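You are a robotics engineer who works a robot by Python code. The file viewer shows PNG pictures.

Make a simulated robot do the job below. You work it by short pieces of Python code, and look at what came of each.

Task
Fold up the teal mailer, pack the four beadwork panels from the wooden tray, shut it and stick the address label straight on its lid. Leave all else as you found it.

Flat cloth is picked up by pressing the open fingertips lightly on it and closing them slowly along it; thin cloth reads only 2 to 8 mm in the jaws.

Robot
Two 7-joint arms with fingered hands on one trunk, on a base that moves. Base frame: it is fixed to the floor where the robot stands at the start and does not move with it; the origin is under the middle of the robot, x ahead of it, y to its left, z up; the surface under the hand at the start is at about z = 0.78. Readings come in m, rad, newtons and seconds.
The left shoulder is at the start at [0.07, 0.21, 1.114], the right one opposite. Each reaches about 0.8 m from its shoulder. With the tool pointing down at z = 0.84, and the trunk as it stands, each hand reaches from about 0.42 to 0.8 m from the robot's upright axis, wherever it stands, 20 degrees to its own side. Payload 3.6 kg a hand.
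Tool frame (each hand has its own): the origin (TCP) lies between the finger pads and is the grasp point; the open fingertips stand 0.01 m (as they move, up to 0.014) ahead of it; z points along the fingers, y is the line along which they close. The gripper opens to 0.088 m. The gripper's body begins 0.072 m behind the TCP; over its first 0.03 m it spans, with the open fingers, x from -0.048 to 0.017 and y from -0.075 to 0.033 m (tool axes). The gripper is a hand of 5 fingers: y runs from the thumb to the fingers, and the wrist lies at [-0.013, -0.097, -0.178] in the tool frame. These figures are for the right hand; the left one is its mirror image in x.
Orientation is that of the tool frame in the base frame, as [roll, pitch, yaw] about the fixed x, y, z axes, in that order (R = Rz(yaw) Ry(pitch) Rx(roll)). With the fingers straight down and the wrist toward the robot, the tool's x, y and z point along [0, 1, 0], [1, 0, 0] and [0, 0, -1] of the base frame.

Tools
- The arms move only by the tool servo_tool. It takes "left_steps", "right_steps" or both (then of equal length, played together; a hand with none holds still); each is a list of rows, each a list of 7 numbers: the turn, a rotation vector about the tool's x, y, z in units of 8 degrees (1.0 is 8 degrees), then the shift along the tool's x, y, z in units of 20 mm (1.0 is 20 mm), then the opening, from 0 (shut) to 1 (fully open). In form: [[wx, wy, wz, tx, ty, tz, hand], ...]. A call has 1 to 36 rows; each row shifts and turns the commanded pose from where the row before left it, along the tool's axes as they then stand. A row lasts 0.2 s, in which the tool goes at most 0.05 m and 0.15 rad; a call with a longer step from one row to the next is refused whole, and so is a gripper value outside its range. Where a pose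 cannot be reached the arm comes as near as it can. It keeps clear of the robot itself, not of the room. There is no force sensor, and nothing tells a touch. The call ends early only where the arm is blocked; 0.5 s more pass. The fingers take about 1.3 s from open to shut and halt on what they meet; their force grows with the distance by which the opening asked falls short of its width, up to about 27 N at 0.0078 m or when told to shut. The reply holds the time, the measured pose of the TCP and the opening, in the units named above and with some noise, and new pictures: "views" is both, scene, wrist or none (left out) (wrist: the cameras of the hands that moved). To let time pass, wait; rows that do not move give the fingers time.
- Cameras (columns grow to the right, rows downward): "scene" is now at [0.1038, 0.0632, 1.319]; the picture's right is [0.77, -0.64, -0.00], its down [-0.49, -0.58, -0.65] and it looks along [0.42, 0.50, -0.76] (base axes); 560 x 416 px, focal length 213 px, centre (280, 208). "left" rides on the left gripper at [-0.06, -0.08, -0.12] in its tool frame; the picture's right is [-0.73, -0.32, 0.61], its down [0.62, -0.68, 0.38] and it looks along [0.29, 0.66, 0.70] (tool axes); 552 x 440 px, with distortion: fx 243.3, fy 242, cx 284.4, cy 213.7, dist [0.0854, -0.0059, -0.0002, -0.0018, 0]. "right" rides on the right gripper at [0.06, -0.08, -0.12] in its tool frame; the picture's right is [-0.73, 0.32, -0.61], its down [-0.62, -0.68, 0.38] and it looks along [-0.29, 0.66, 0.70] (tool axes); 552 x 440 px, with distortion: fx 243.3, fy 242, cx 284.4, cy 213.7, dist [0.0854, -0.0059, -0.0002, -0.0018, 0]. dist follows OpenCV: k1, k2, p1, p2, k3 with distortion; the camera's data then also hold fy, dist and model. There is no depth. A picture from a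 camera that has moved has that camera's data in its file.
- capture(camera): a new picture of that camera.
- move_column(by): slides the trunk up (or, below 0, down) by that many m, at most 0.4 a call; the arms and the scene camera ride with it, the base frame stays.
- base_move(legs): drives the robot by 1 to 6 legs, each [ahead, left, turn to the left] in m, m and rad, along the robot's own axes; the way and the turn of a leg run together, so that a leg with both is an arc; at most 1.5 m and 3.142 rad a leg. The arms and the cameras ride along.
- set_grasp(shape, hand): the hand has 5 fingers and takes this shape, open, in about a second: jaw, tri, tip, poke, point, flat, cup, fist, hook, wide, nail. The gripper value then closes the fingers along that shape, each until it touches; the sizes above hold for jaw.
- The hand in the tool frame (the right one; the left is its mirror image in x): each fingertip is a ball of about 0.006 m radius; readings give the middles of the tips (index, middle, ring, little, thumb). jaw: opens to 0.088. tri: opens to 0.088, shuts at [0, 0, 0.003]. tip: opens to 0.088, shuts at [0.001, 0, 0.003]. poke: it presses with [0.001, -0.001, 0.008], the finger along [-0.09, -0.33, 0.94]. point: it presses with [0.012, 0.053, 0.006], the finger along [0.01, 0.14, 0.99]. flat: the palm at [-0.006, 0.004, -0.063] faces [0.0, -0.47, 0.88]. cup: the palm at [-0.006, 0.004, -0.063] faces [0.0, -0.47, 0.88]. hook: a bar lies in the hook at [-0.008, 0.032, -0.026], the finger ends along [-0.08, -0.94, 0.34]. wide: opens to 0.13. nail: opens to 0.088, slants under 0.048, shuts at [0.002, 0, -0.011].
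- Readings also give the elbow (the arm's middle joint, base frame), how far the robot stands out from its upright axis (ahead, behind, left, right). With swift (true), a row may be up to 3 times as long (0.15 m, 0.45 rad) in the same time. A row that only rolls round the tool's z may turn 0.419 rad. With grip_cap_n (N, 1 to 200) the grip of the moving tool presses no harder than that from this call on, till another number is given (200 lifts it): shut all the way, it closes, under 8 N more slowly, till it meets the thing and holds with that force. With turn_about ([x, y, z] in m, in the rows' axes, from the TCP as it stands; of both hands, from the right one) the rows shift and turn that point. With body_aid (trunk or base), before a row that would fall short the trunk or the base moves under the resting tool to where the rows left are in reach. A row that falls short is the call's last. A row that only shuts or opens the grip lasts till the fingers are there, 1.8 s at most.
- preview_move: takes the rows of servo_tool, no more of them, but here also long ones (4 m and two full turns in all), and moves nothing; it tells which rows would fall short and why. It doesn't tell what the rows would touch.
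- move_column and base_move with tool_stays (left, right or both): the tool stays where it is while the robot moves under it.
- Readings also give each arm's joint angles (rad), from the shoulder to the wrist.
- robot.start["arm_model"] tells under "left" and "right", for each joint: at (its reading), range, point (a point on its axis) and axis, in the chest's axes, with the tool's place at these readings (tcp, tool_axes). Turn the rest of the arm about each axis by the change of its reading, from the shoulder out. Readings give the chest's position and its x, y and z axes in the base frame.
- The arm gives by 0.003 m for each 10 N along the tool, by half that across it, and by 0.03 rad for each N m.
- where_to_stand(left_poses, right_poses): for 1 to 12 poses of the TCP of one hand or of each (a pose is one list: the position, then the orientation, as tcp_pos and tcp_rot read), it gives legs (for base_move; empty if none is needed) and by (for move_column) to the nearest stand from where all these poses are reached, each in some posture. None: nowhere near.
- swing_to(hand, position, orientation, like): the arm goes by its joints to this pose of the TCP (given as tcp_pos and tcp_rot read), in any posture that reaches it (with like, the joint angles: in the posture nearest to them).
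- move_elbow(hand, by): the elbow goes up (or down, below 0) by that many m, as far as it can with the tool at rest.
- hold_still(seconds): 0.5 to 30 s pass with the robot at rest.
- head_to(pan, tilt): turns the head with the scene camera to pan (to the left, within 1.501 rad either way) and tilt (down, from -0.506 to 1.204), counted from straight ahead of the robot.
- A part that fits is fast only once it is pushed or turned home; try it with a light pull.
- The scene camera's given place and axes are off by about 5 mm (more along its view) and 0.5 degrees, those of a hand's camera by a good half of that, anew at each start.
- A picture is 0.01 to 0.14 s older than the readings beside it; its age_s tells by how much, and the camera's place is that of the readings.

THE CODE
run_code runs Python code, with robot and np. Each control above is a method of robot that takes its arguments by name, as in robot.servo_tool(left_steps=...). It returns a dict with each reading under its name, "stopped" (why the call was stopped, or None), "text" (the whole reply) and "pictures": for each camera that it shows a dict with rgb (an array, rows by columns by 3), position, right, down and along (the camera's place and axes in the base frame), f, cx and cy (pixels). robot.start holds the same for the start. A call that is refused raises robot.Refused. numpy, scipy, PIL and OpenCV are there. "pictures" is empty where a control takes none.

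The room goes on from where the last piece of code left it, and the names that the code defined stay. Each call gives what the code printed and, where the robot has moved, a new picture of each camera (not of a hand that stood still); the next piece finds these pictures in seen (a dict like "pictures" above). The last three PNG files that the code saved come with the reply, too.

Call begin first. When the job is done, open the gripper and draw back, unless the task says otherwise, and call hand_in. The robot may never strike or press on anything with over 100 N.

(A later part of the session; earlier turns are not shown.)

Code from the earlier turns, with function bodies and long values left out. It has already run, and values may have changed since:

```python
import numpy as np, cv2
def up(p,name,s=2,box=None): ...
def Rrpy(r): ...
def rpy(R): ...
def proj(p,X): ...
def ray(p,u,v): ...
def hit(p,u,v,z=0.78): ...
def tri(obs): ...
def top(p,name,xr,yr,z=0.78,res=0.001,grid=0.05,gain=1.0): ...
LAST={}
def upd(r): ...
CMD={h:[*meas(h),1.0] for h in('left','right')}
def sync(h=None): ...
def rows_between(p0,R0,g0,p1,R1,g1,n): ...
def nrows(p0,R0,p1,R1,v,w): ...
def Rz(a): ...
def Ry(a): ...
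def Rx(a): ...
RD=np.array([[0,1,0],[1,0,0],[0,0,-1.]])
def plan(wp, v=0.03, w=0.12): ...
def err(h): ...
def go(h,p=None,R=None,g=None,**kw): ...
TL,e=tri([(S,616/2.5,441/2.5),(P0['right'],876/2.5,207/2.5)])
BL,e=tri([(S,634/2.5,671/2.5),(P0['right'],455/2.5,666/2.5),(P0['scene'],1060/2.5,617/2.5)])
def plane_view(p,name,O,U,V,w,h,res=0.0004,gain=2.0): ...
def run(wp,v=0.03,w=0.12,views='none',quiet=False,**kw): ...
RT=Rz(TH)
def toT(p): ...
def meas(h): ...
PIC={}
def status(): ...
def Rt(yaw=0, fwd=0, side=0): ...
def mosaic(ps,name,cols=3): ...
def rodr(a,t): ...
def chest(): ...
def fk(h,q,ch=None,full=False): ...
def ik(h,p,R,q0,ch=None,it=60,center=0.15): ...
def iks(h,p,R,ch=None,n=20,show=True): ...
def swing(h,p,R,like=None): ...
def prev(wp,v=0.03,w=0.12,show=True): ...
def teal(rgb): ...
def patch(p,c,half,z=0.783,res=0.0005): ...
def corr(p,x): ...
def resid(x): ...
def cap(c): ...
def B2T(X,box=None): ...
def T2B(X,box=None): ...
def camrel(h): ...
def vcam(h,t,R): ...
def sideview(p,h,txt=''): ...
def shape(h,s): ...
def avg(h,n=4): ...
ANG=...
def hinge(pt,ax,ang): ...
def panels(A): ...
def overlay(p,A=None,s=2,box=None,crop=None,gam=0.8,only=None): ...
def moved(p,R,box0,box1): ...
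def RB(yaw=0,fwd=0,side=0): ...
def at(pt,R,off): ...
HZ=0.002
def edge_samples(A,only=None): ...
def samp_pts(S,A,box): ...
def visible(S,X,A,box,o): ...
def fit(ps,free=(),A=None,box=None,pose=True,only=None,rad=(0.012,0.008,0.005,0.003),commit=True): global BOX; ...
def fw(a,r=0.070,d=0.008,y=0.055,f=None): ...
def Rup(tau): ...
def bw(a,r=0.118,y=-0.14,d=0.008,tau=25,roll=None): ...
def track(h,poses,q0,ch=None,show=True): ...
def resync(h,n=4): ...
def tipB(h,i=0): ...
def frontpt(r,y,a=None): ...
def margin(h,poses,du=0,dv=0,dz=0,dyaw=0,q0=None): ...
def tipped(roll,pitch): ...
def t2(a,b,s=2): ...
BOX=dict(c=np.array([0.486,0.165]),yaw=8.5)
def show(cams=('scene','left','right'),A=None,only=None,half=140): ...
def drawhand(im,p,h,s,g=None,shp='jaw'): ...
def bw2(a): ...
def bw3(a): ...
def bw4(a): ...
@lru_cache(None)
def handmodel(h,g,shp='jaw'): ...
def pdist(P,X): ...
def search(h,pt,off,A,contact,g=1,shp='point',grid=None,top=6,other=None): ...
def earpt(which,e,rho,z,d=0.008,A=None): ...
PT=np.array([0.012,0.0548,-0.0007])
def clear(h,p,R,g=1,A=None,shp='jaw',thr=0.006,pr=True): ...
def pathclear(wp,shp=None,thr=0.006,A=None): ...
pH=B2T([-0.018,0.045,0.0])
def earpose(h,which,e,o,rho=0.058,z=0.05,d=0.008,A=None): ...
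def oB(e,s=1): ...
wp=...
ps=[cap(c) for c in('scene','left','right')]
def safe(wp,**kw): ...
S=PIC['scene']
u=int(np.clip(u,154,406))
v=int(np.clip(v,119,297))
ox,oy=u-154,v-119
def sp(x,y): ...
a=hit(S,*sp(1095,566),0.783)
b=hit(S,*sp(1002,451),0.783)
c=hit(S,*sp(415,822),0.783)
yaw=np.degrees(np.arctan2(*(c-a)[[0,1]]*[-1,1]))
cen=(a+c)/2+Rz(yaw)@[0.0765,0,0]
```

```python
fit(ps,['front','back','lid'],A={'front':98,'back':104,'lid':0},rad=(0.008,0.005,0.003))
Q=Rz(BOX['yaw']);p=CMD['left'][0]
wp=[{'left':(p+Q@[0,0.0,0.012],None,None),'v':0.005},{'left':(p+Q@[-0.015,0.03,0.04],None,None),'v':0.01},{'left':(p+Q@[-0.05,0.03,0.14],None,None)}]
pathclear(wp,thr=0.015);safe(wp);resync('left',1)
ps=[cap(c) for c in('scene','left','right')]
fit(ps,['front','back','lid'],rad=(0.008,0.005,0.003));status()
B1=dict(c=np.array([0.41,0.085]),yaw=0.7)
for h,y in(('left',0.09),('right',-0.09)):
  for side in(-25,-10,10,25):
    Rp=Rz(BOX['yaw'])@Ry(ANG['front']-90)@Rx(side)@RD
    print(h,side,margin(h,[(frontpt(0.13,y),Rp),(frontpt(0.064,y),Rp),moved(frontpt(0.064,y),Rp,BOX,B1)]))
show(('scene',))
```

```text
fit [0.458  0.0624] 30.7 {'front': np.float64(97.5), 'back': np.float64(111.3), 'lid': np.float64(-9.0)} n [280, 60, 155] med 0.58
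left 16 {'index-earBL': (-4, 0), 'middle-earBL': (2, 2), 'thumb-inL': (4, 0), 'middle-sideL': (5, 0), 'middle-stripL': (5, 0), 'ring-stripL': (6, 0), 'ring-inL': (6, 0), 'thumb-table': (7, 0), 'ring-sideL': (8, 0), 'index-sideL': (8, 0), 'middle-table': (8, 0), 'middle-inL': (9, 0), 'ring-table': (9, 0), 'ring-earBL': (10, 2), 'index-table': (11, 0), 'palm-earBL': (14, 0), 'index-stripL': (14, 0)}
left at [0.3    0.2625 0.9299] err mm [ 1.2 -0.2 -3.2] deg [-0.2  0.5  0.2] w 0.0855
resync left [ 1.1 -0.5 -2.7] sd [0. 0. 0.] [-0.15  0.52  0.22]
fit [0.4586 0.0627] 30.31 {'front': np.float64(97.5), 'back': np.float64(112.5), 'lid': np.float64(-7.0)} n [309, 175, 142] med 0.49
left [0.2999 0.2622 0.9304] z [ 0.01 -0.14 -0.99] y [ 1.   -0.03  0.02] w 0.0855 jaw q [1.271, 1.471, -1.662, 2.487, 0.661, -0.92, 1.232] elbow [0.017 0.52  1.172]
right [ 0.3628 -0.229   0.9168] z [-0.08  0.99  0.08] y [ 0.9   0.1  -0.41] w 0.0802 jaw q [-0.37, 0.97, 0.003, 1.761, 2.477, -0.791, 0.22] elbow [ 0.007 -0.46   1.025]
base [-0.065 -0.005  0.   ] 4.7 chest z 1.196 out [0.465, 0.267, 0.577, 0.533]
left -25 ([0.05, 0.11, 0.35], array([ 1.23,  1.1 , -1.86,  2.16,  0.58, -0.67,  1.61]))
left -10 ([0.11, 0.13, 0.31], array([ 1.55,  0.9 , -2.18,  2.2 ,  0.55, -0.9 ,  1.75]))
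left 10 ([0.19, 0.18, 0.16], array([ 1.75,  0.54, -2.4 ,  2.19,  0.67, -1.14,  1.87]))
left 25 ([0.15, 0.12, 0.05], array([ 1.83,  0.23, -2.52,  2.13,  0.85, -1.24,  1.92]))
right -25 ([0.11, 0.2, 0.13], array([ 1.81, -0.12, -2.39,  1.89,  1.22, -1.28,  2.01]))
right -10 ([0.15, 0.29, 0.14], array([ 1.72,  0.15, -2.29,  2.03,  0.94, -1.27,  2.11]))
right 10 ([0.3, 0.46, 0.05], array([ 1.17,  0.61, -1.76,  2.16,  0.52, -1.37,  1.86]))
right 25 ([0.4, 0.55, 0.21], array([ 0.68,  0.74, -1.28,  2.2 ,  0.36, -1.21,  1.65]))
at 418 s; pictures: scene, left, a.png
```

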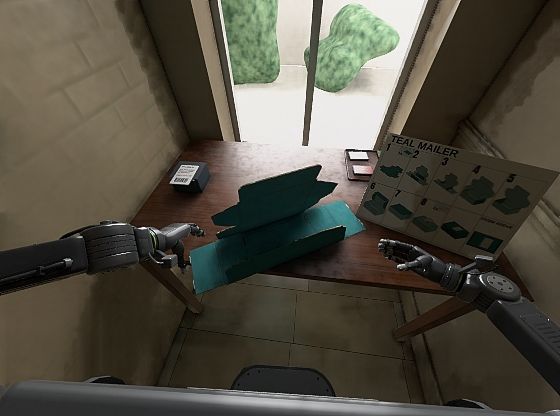

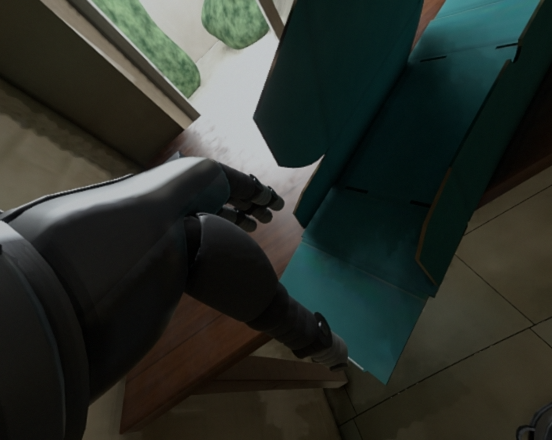

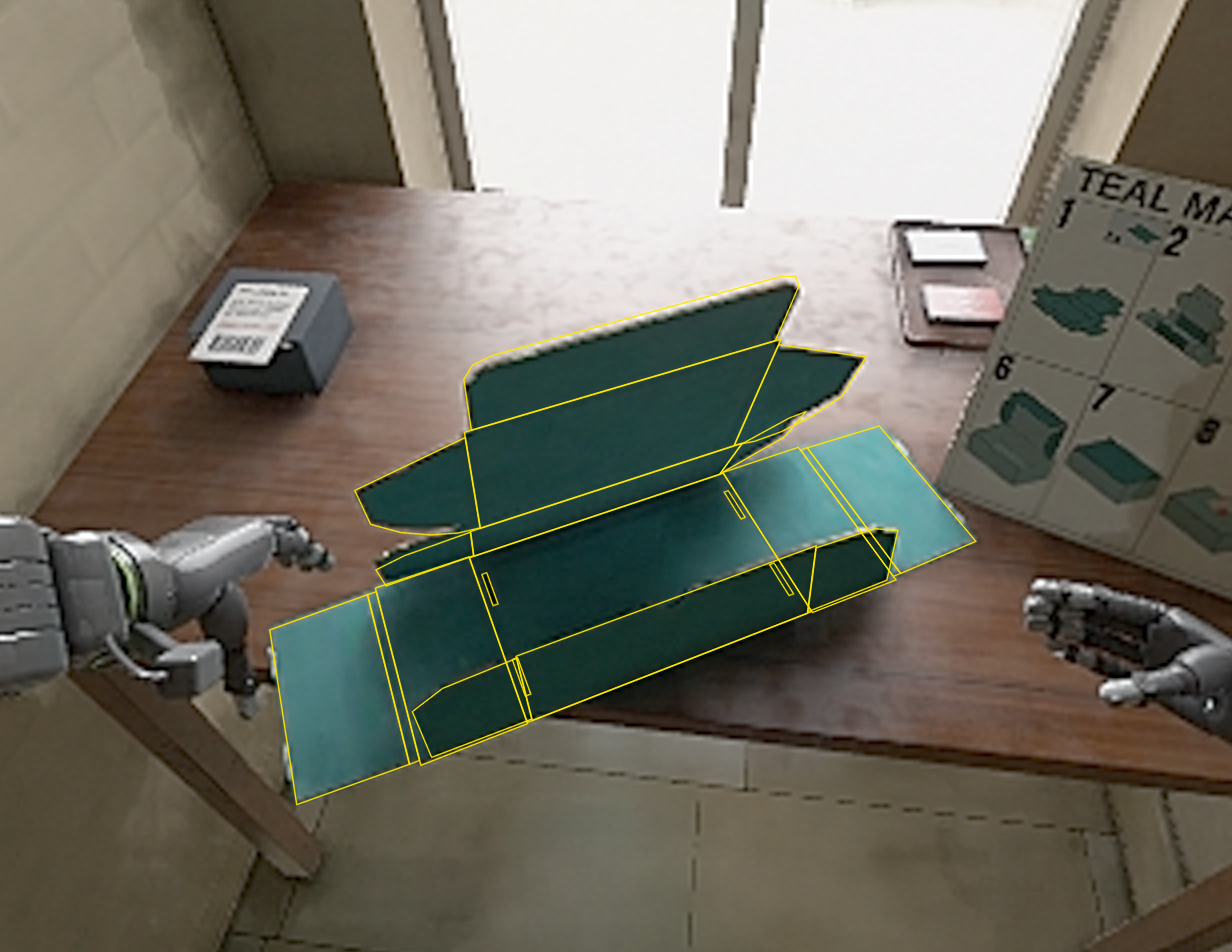

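```python
ANG.update(back=105,lid=0)
RL=Rz(BOX['yaw'])@Ry(ANG['front']-90)@Rx(-22)@RD;RR=Rz(BOX['yaw'])@Ry(ANG['front']-90)@Rx(25)@RD
wp=[{'right':(frontpt(0.14,-0.2)+[-0.03,0,0],RR,0.5),'left':(frontpt(0.14,0.15)+[-0.0,0,0],RL,0.5)},{'left':(frontpt(0.125,0.105),RL,0.5),'right':(frontpt(0.125,-0.105),RR,0.5)},{'left':(frontpt(0.064,0.08),None,None),'right':(frontpt(0.064,-0.08),None,None),'v':0.012}]
pathclear(wp,thr=0.012);safe(wp)
run([{'left':(None,None,0.0),'right':(None,None,0.0)}],grip_cap_n=15);print(LAST['left_fingertips'],LAST['right_fingertips'])
show()
```

```text
left 24 {}
right 24 {}
left at [0.3547 0.094  0.8458] err mm [ 0.  -0.6  0.4] deg [ 0.  -0.1 -0.1] w 0.0436
right at [ 0.4354 -0.0434  0.8455] err mm [-0.   0.1  0.1] deg [ 0.3  0.1 -0.1] w 0.0439
left at [0.3546 0.0942 0.8455] err mm [-0.1 -0.5  0.1] deg [ 0.1 -0.2 -0.2] w 0.0
right at [ 0.4353 -0.0436  0.8456] err mm [-0.1 -0.1  0.2] deg [0.1 0.  0.1] w 0.0001
[[-0.0073, 0.0001, 0.0029], [0.0095, 0.0014, 0.0016], [0.0226, 0.0005, 0.0006], [0.0353, 0.0012, -0.0098], [-0.0006, -0.0099, 0.0034]] [[0.0049, 0.0019, 0.0024], [-0.0089, 0.0028, 0.0016], [-0.0226, 0.0022, 0.0009], [-0.0357, 0.0015, -0.01], [-0.0003, -0.0081, 0.0031]]
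at 428 s; pictures: scene, right, left, a.png, b.png, c.png
```

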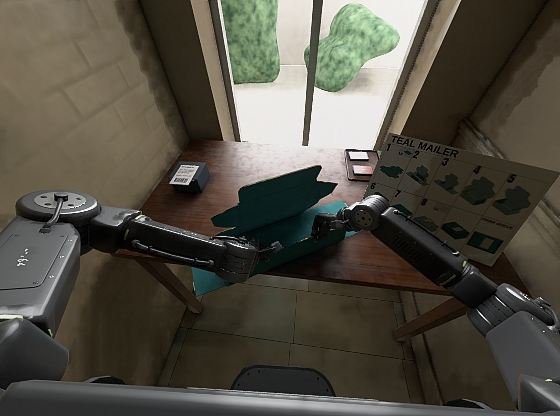

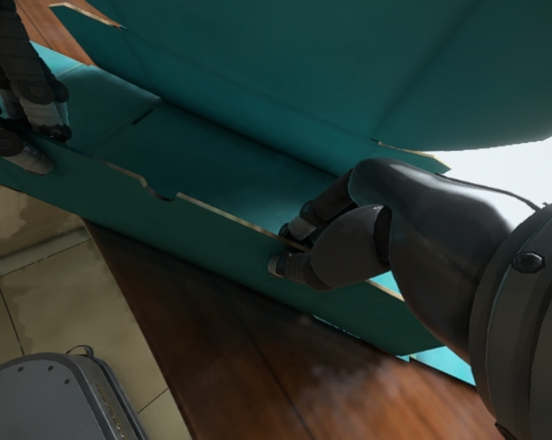

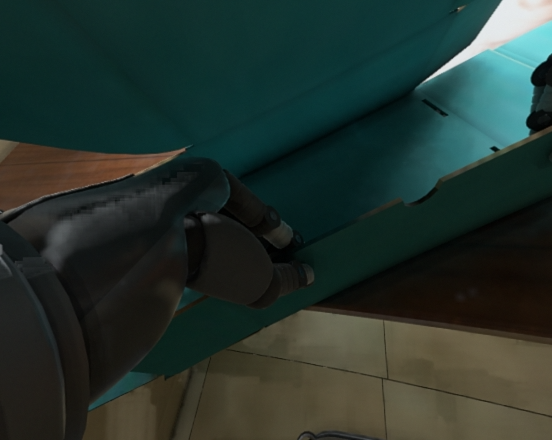

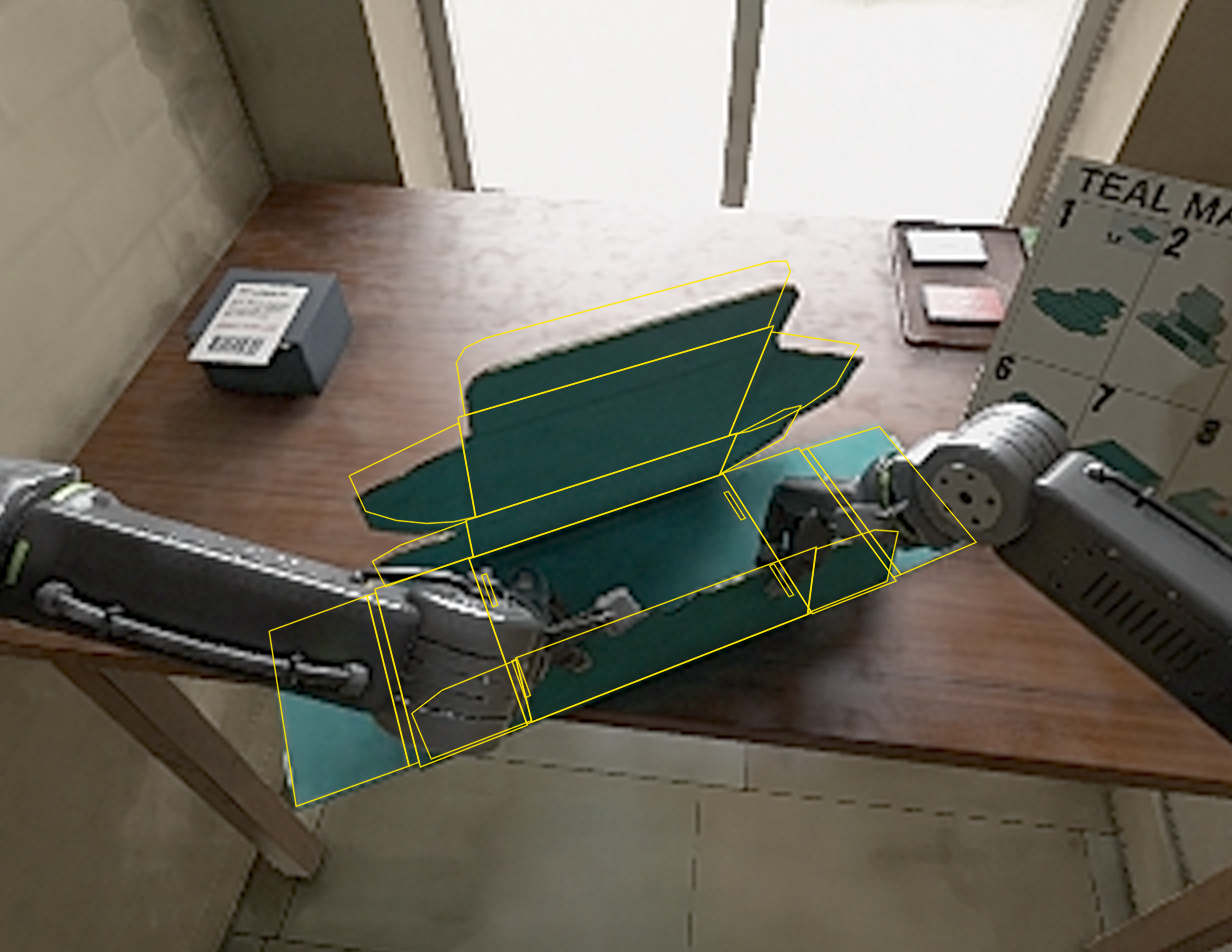

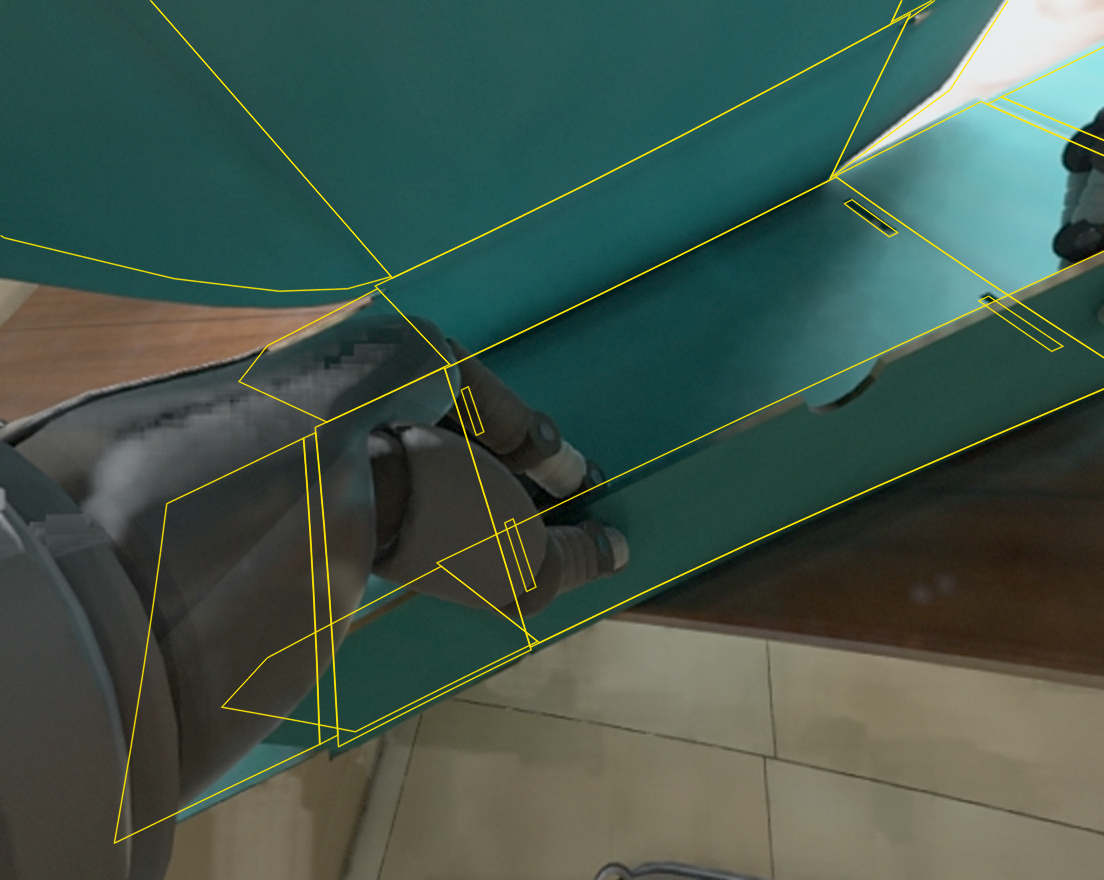

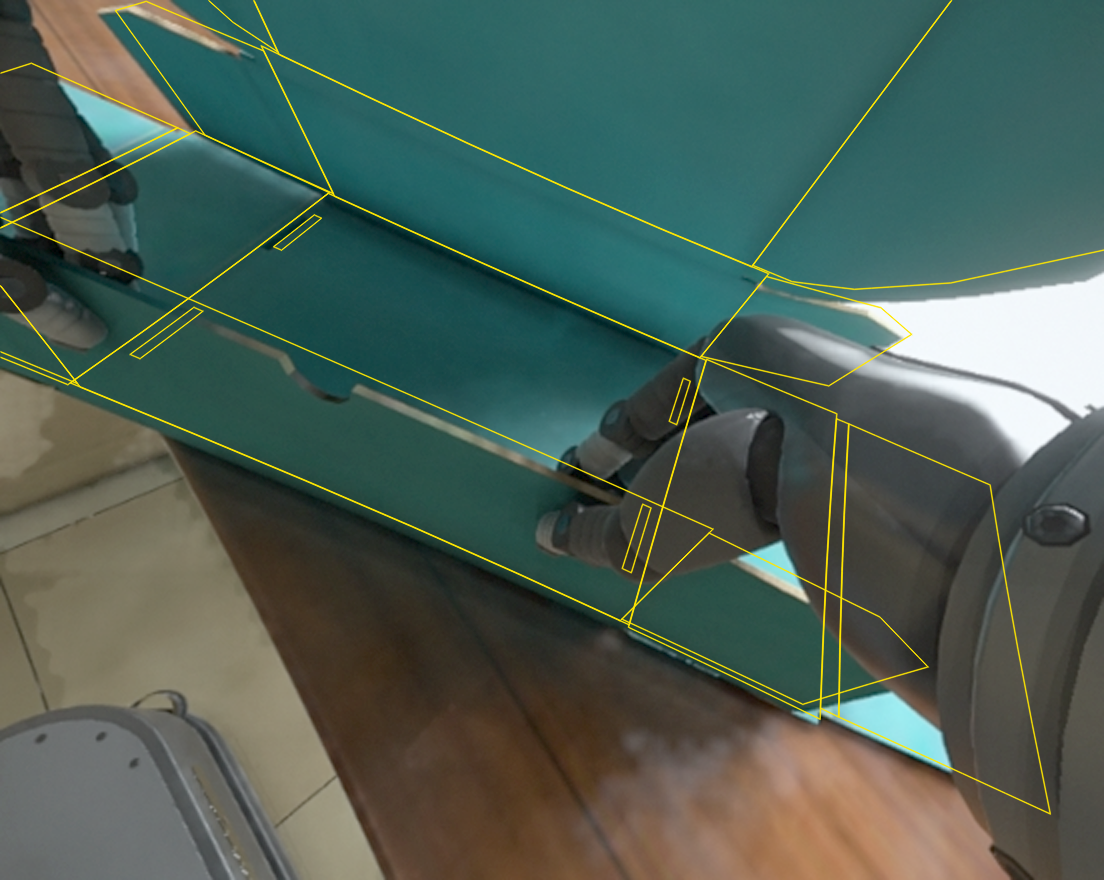

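```python
B0=dict(BOX);G0={h:(CMD[h][0].copy(),CMD[h][1].copy()) for h in CMD}
def carry(bx,dz):
    return {h:(moved(*G0[h],B0,bx)[0]+[0,0,dz],moved(*G0[h],B0,bx)[1],None) for h in G0}
Bm=dict(c=B0['c']+(Rz(B0['yaw'])@[0,0.03,0])[:2],yaw=B0['yaw']);B1=dict(c=np.array([0.397,0.085]),yaw=0.7)
wp=[carry(B0,0.003),carry(Bm,0.003)]+[carry(dict(c=Bm['c']*(1-t)+B1['c']*t,yaw=Bm['yaw']*(1-t)+B1['yaw']*t),0.003) for t in np.linspace(0.125,1,8)]+[carry(B1,0)]
safe(wp,v=0.007,w=0.035)
BOX=B1
run([{'left':(None,None,0.45),'right':(None,None,0.45)}],grip_cap_n=200)
safe([{h:(CMD[h][0]+[0,s*0.02,0.065],None,None) for h,s in(('left',1),('right',-1))}],v=0.012)
ps=[cap(c) for c in('scene','left','right')]
fit(ps,['front','back','lid'],A={'back':108},rad=(0.015,0.008,0.005,0.003));status()
show()
```

```text
left at [0.3223 0.1649 0.8464] err mm [-0.1  0.9  1. ] deg [-0.2  0.  -0.2] w 0.0
right at [0.3248 0.0035 0.8451] err mm [ 0.5 -0.6 -0.3] deg [0.2 0.  0.2] w 0.0001
left at [0.3224 0.1652 0.8468] err mm [-0.   1.1  1.4] deg [-0.2  0.1  0.1] w 0.0384
right at [0.3249 0.0031 0.8451] err mm [ 0.5 -1.  -0.3] deg [ 0.2 -0.  -0.1] w 0.0392
left at [0.322  0.1837 0.9103] err mm [-0.4 -0.4 -0.1] deg [-0.2  0.1  0. ] w 0.0384
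right at [ 0.3257 -0.0159  0.9094] err mm [ 1.4  0.  -1. ] deg [ 0.2 -0.  -0.1] w 0.0397
fit [0.3923 0.0858] 1.41 {'front': np.float64(98.4), 'back': np.float64(110.6), 'lid': np.float64(-2.4)} n [258, 124, 150] med 0.6
left [0.322  0.1837 0.9103] z [-0.12 -0.38 -0.92] y [ 0.99  0.01 -0.13] w 0.0384 jaw q [1.689, 1.154, -2.154, 2.351, 0.73, -0.75, 1.632] elbow [0.112 0.495 1.195]
right [ 0.3257 -0.0159  0.9094] z [-0.12  0.42 -0.9 ] y [ 0.99  0.01 -0.13] w 0.0397 jaw q [0.653, 0.764, -1.093, 2.393, 0.485, -1.412, 1.595] elbow [ 0.195 -0.385  1.015]
base [-0.065 -0.005  0.   ] 4.7 chest z 1.1937 out [0.459, 0.267, 0.552, 0.476]
at 436 s; pictures: scene, right, left, a.png, b.png, c.png
```

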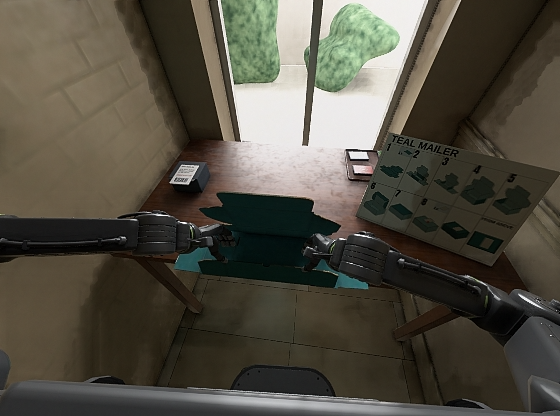

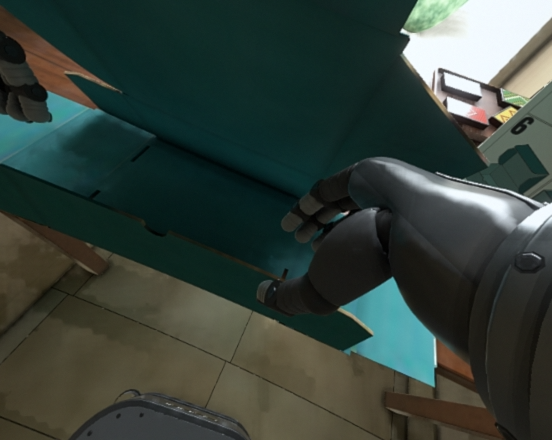

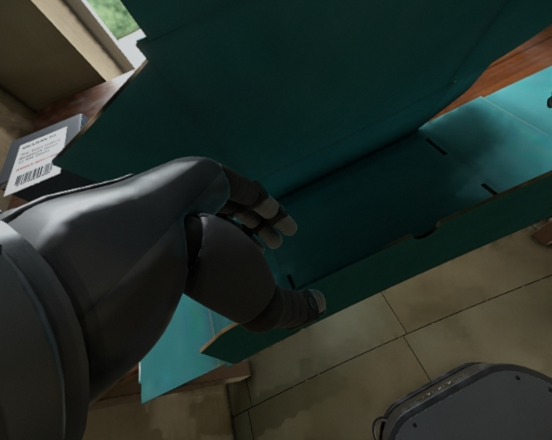

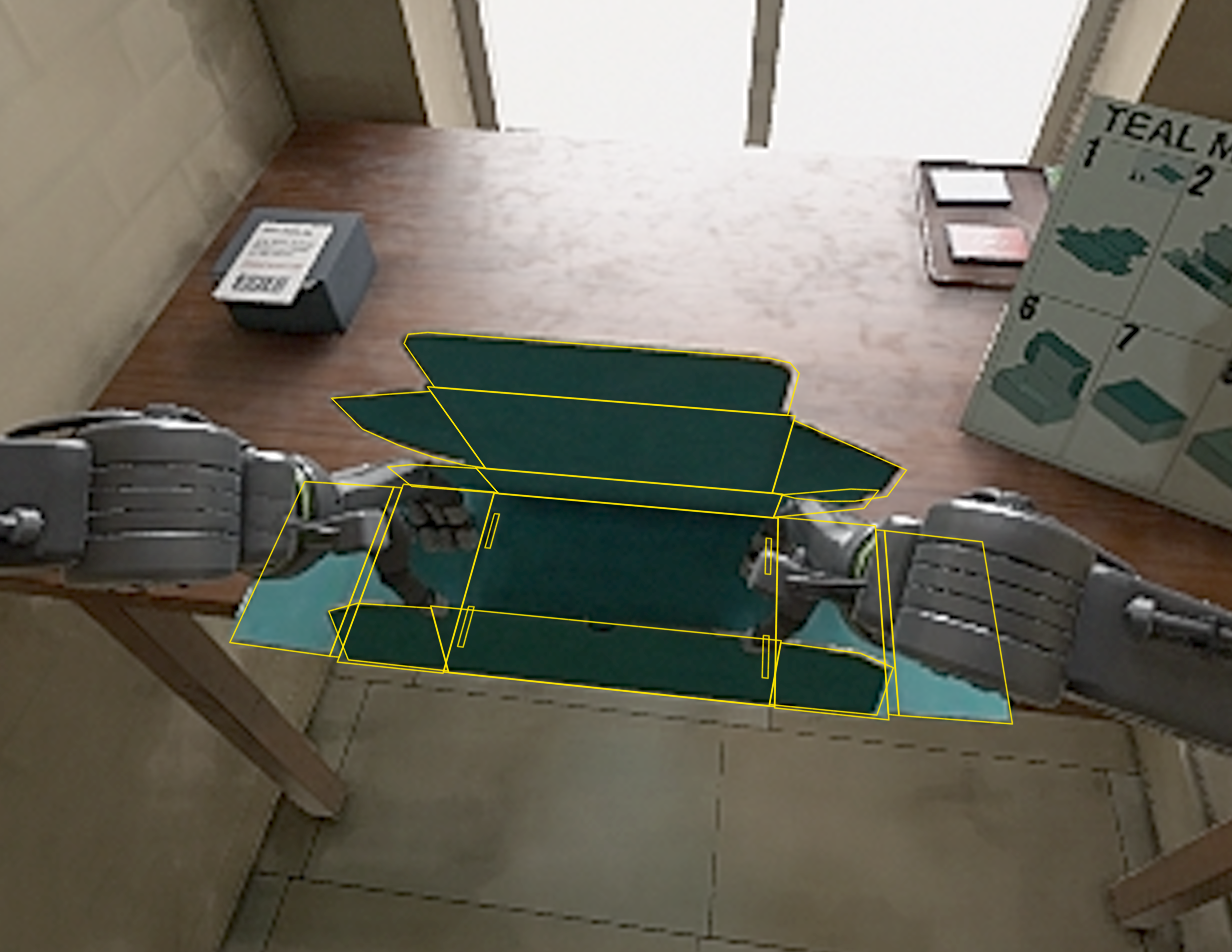

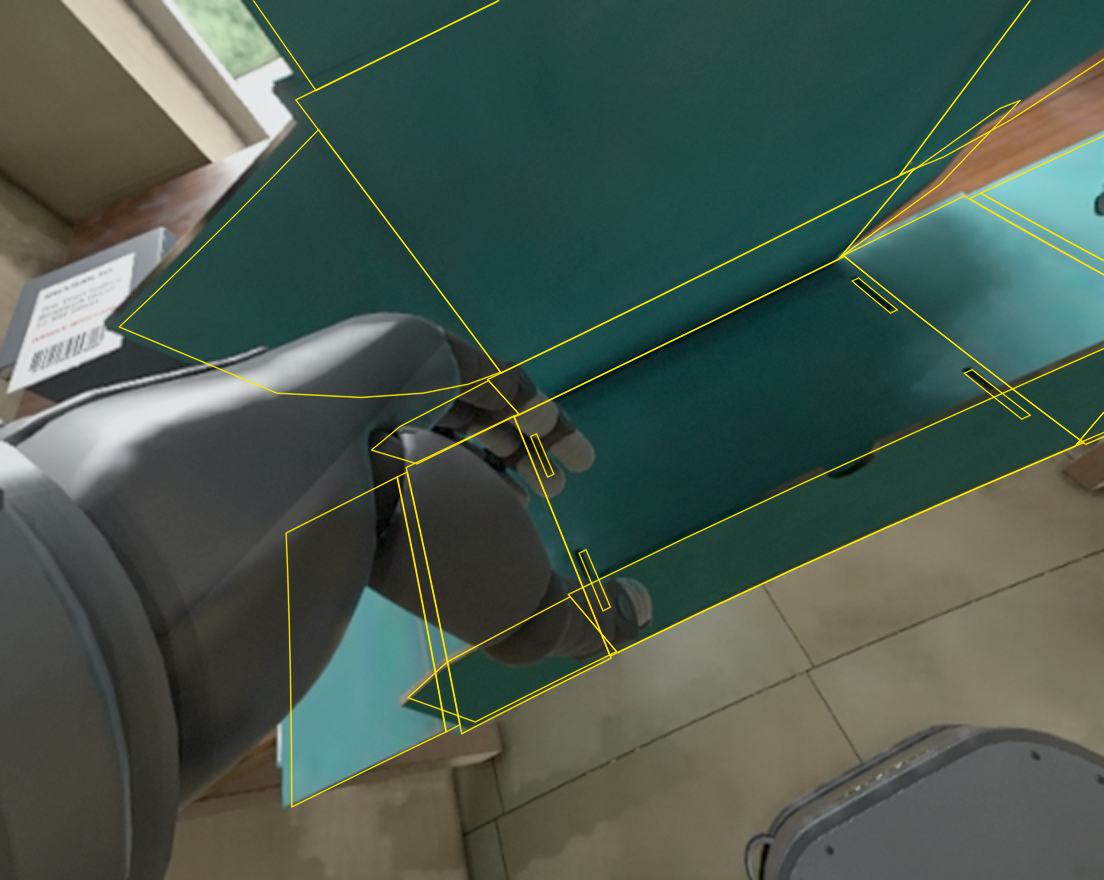

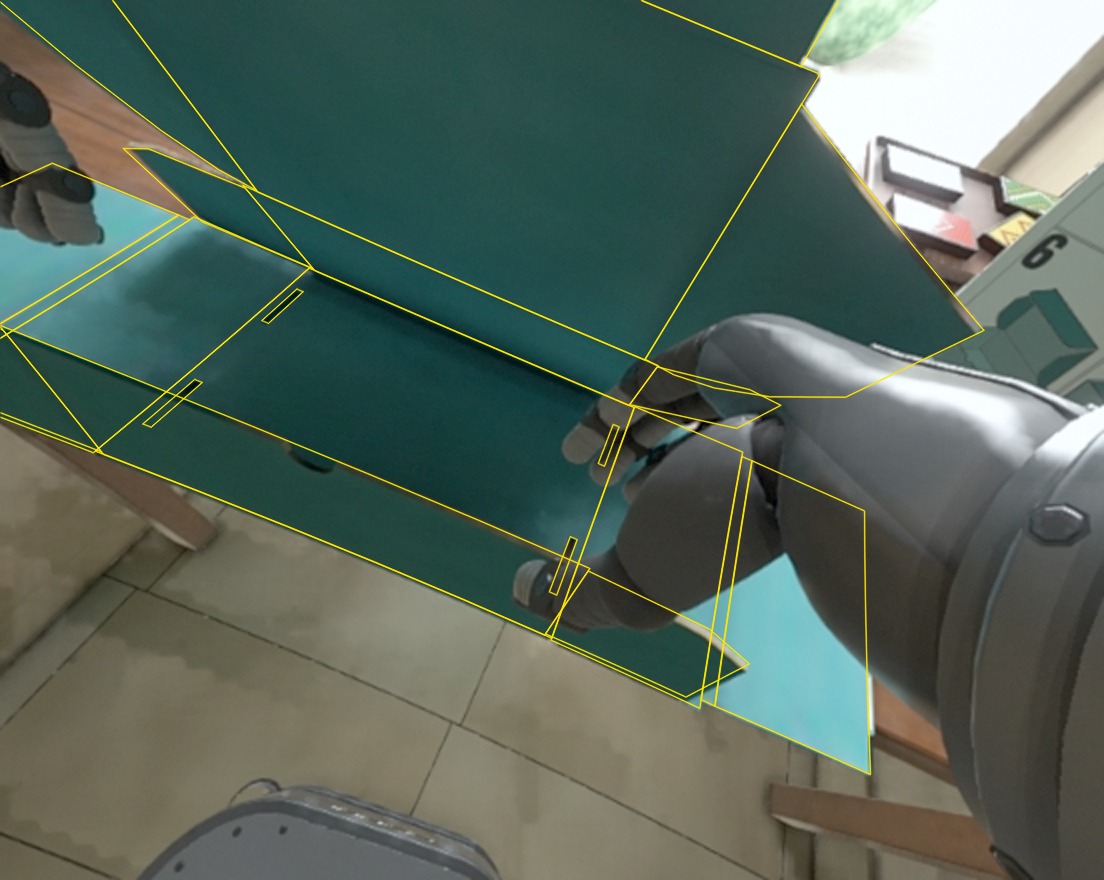

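```python
pH=B2T([-0.022,0.045,0.0])
wpL=[{'left':(B2T([-0.07,0.13,0.125]),RB(-40,0,0),0.7)},{'left':(B2T([-0.035,0.10,0.10]),RB(-72,-1),1.0)},{'left':(pH+[0,0,0.05],None,None)},{'left':(pH+[0,0,0.025],None,None)},{'left':(pH+[0,0,0.005],None,None),'v':0.005}]
pathclear(wpL,thr=0.012);print(prev(wpL))
MID=np.array([-0.009,0.0506,0.003])
def backpush(a,r=0.15,y=-0.06,f=35,yaw=25):
    t=np.radians(a);R=RB(yaw,f);pt=B2T([0.082+r*np.cos(t)-0.008*np.sin(t),y,HZ+r*np.sin(t)+0.008*np.cos(t)])
    return at(pt,R,MID),R,1.0
for a in(118,100,80,60): clear('right',*backpush(a)[:2],1,{'back':min(a,110)},thr=0.012)
print(margin('right',[backpush(a) for a in(125,100,80,60)]))
```

```text
left 24 {'middle-base': (-7, 23), 'index-base': (-7, 23), 'thumb-base': (-6, 23), 'ring-base': (-5, 23), 'middle-table': (-5, 23), 'index-table': (-4, 23), 'thumb-table': (-3, 23), 'ring-table': (-2, 23), 'little-lid': (0, 11), 'wrist-dustL': (0, 17), 'palm-lid': (1, 11), 'wrist-lid': (1, 17), 'palm-dustL': (3, 11), 'wrist-tuck': (3, 17), 'little-base': (9, 23), 'little-dustL': (10, 8)}
True
    {'thumb-front': -5}
    {'ring-lid': -1, 'little-lid': -1, 'middle-lid': 4, 'index-lid': 10}
    {'ring-lid': 0, 'middle-lid': 4, 'little-lid': 4, 'index-lid': 10}
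    {'ring-lid': 1, 'middle-lid': 4, 'little-lid': 9, 'index-lid': 9}
([0.26, 0.32, 0.47, 0.64], array([ 0.62,  0.55, -1.09,  1.84, -0.23, -0.77,  1.1 ]))
at 436 s; pictures: scene
```

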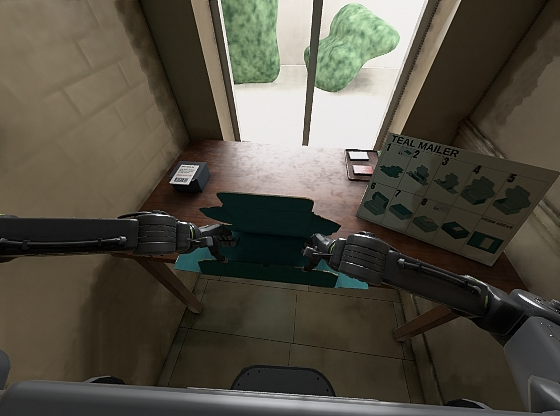

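```python
shape('right','point');PT=np.array(LAST['right_fingertips'][0]);print(PT)
def backpush(a,r=0.15,y=-0.07,f=35,yaw=25):
    t=np.radians(a);R=RB(yaw,f);pt=B2T([0.082+r*np.cos(t)-0.008*np.sin(t),y,HZ+r*np.sin(t)+0.008*np.cos(t)])
    return at(pt,R,PT),R,1.0
wp=[{'right':backpush(122)}]+[{'right':backpush(a),'v':0.008} for a in range(115,94,-5)]
pathclear(wp[:1]);safe(wp)
safe(wpL)
ps=[cap(c) for c in('scene','left','right')]
fit(ps,['front','back','lid'],A={'back':98,'lid':-6},rad=(0.015,0.008,0.005,0.003));status()
show(('scene','right'))
```

```text
[ 0.0112  0.0551 -0.0012]
right 8 {}
right at [ 0.4206 -0.0143  0.8972] err mm [ 0.5 -1.9 -0.9] deg [ 0.3 -0.   0.3] w 0.0
left at [0.371  0.1291 0.7907] err mm [ 1.8 -1.2  5.7] deg [-1.1 -0.7  0.1] w 0.0809
fit [0.3963 0.0851] 3.85 {'front': np.float64(99.1), 'back': np.float64(96.6), 'lid': np.float64(2.0)} n [198, 100, 36] med 0.58
left [0.371  0.1291 0.7907] z [ 0.01 -0.   -1.  ] y [ 0.33 -0.94  0.01] w 0.0809 jaw q [1.438, 0.714, -2.152, 1.759, 1.59, -0.309, -0.396] elbow [0.215 0.417 1.145]
right [ 0.4186 -0.0128  0.8979] z [ 0.51  0.26 -0.82] y [0.73 0.37 0.58] w 0.0 point q [0.695, 0.792, -1.368, 2.168, -0.387, -0.965, 1.393] elbow [ 0.192 -0.389  1.018]
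base [-0.065 -0.005  0.   ] 4.7 chest z 1.1942 out [0.528, 0.267, 0.471, 0.475]
at 447 s; pictures: scene, right, left, a.png, b.png
```

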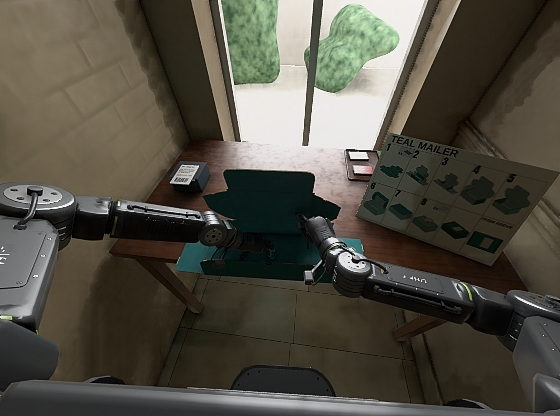

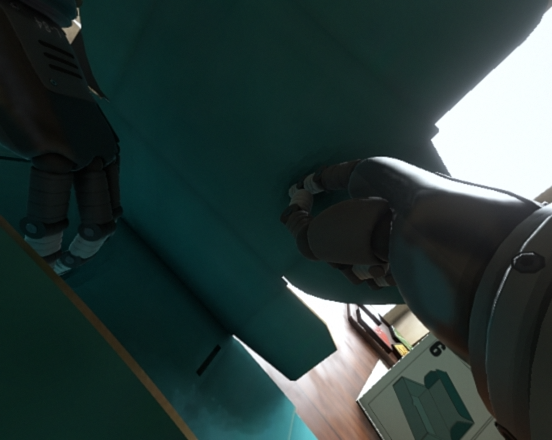

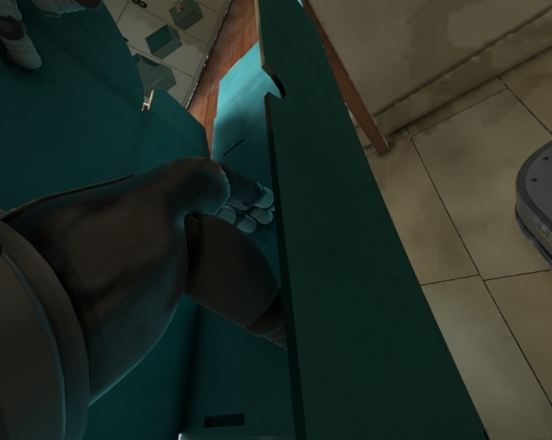

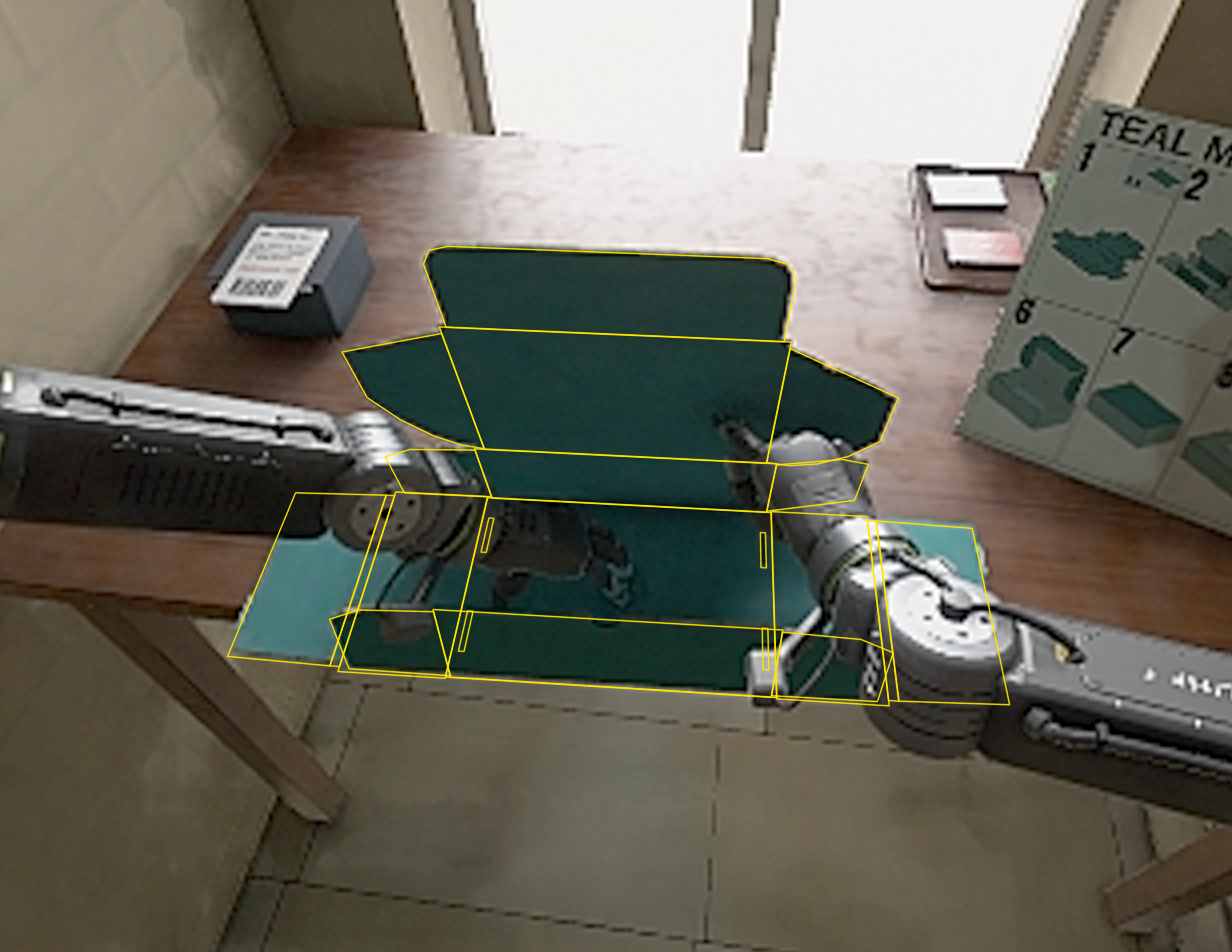

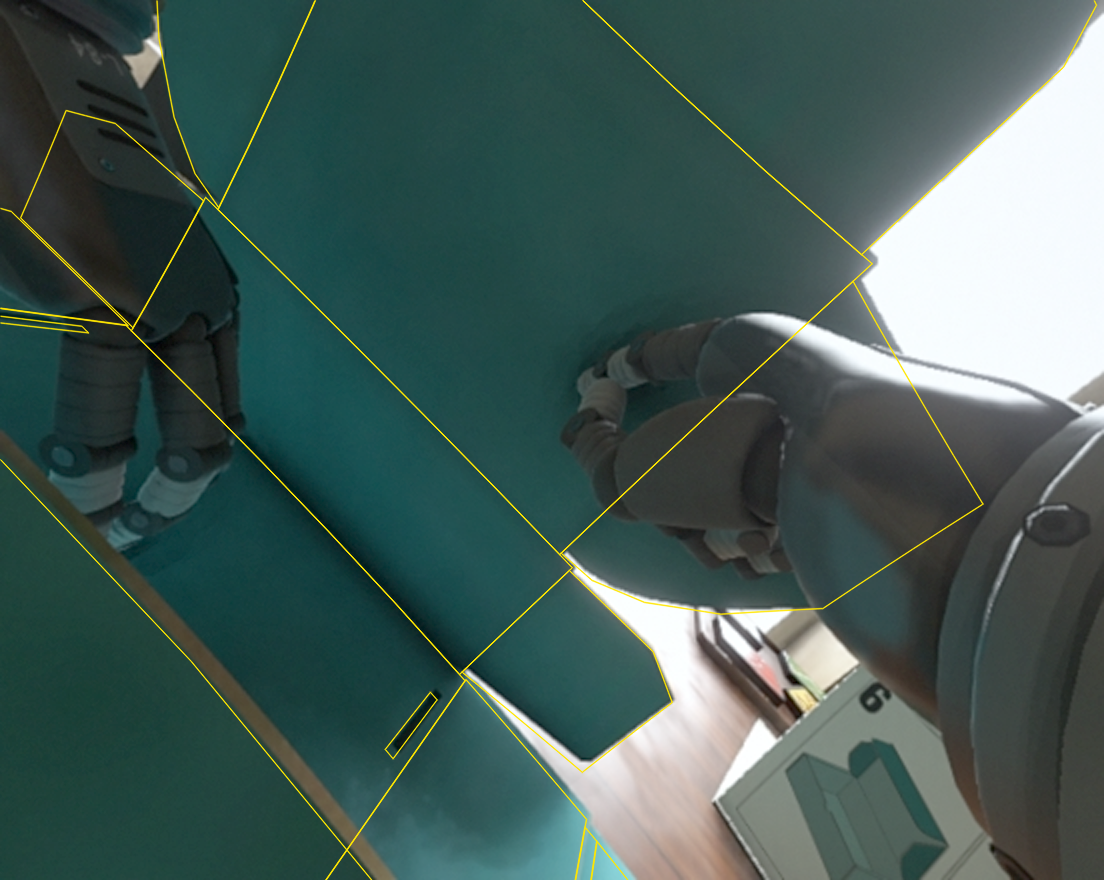

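```python
safe([{'right':backpush(a,r=0.152),'v':0.008} for a in range(95,59,-5)])
upd(robot.hold_still(seconds=2))
ps=[cap(c) for c in('scene','left','right')]
fit(ps,['back','lid'],A={'back':70,'lid':-15},rad=(0.03,0.015,0.008,0.005,0.003))
im1=overlay(ps[0],None,3,crop=(130,120,410,320),gam=0.65)
safe([{'right':backpush(a,r=0.152),'v':0.008} for a in range(65,116,5)])
upd(robot.hold_still(seconds=2))
ps=[cap(c) for c in('scene','left','right')]
fit(ps,['back','lid'],A={'back':96,'lid':-2},rad=(0.03,0.015,0.008,0.005,0.003))
mosaic([im1,overlay(ps[0],None,3,crop=(130,120,410,320),gam=0.65),overlay(ps[2],None,1.5,gam=0.65)],'a.png',2)
```

```text
right at [ 0.5187 -0.0075  0.8868] err mm [ 0.5 -1.6  1.8] deg [ 0.2 -0.3 -0.1] w 0.0808
fit [0.3998 0.0848] 4.53 {'back': np.float64(62.8), 'lid': np.float64(-3.0)} n [231, 100, 28] med 0.6
right at [ 0.3821 -0.0173  0.8837] err mm [-0.5 -1.4 -0.1] deg [-0.1 -0.3 -0. ] w 0.0808
fit [0.3978 0.0846] 4.94 {'back': np.float64(72.7), 'lid': np.float64(54.3)} n [228, 98, 60] med 0.56
at 460 s; pictures: scene, right, left, a.png
```

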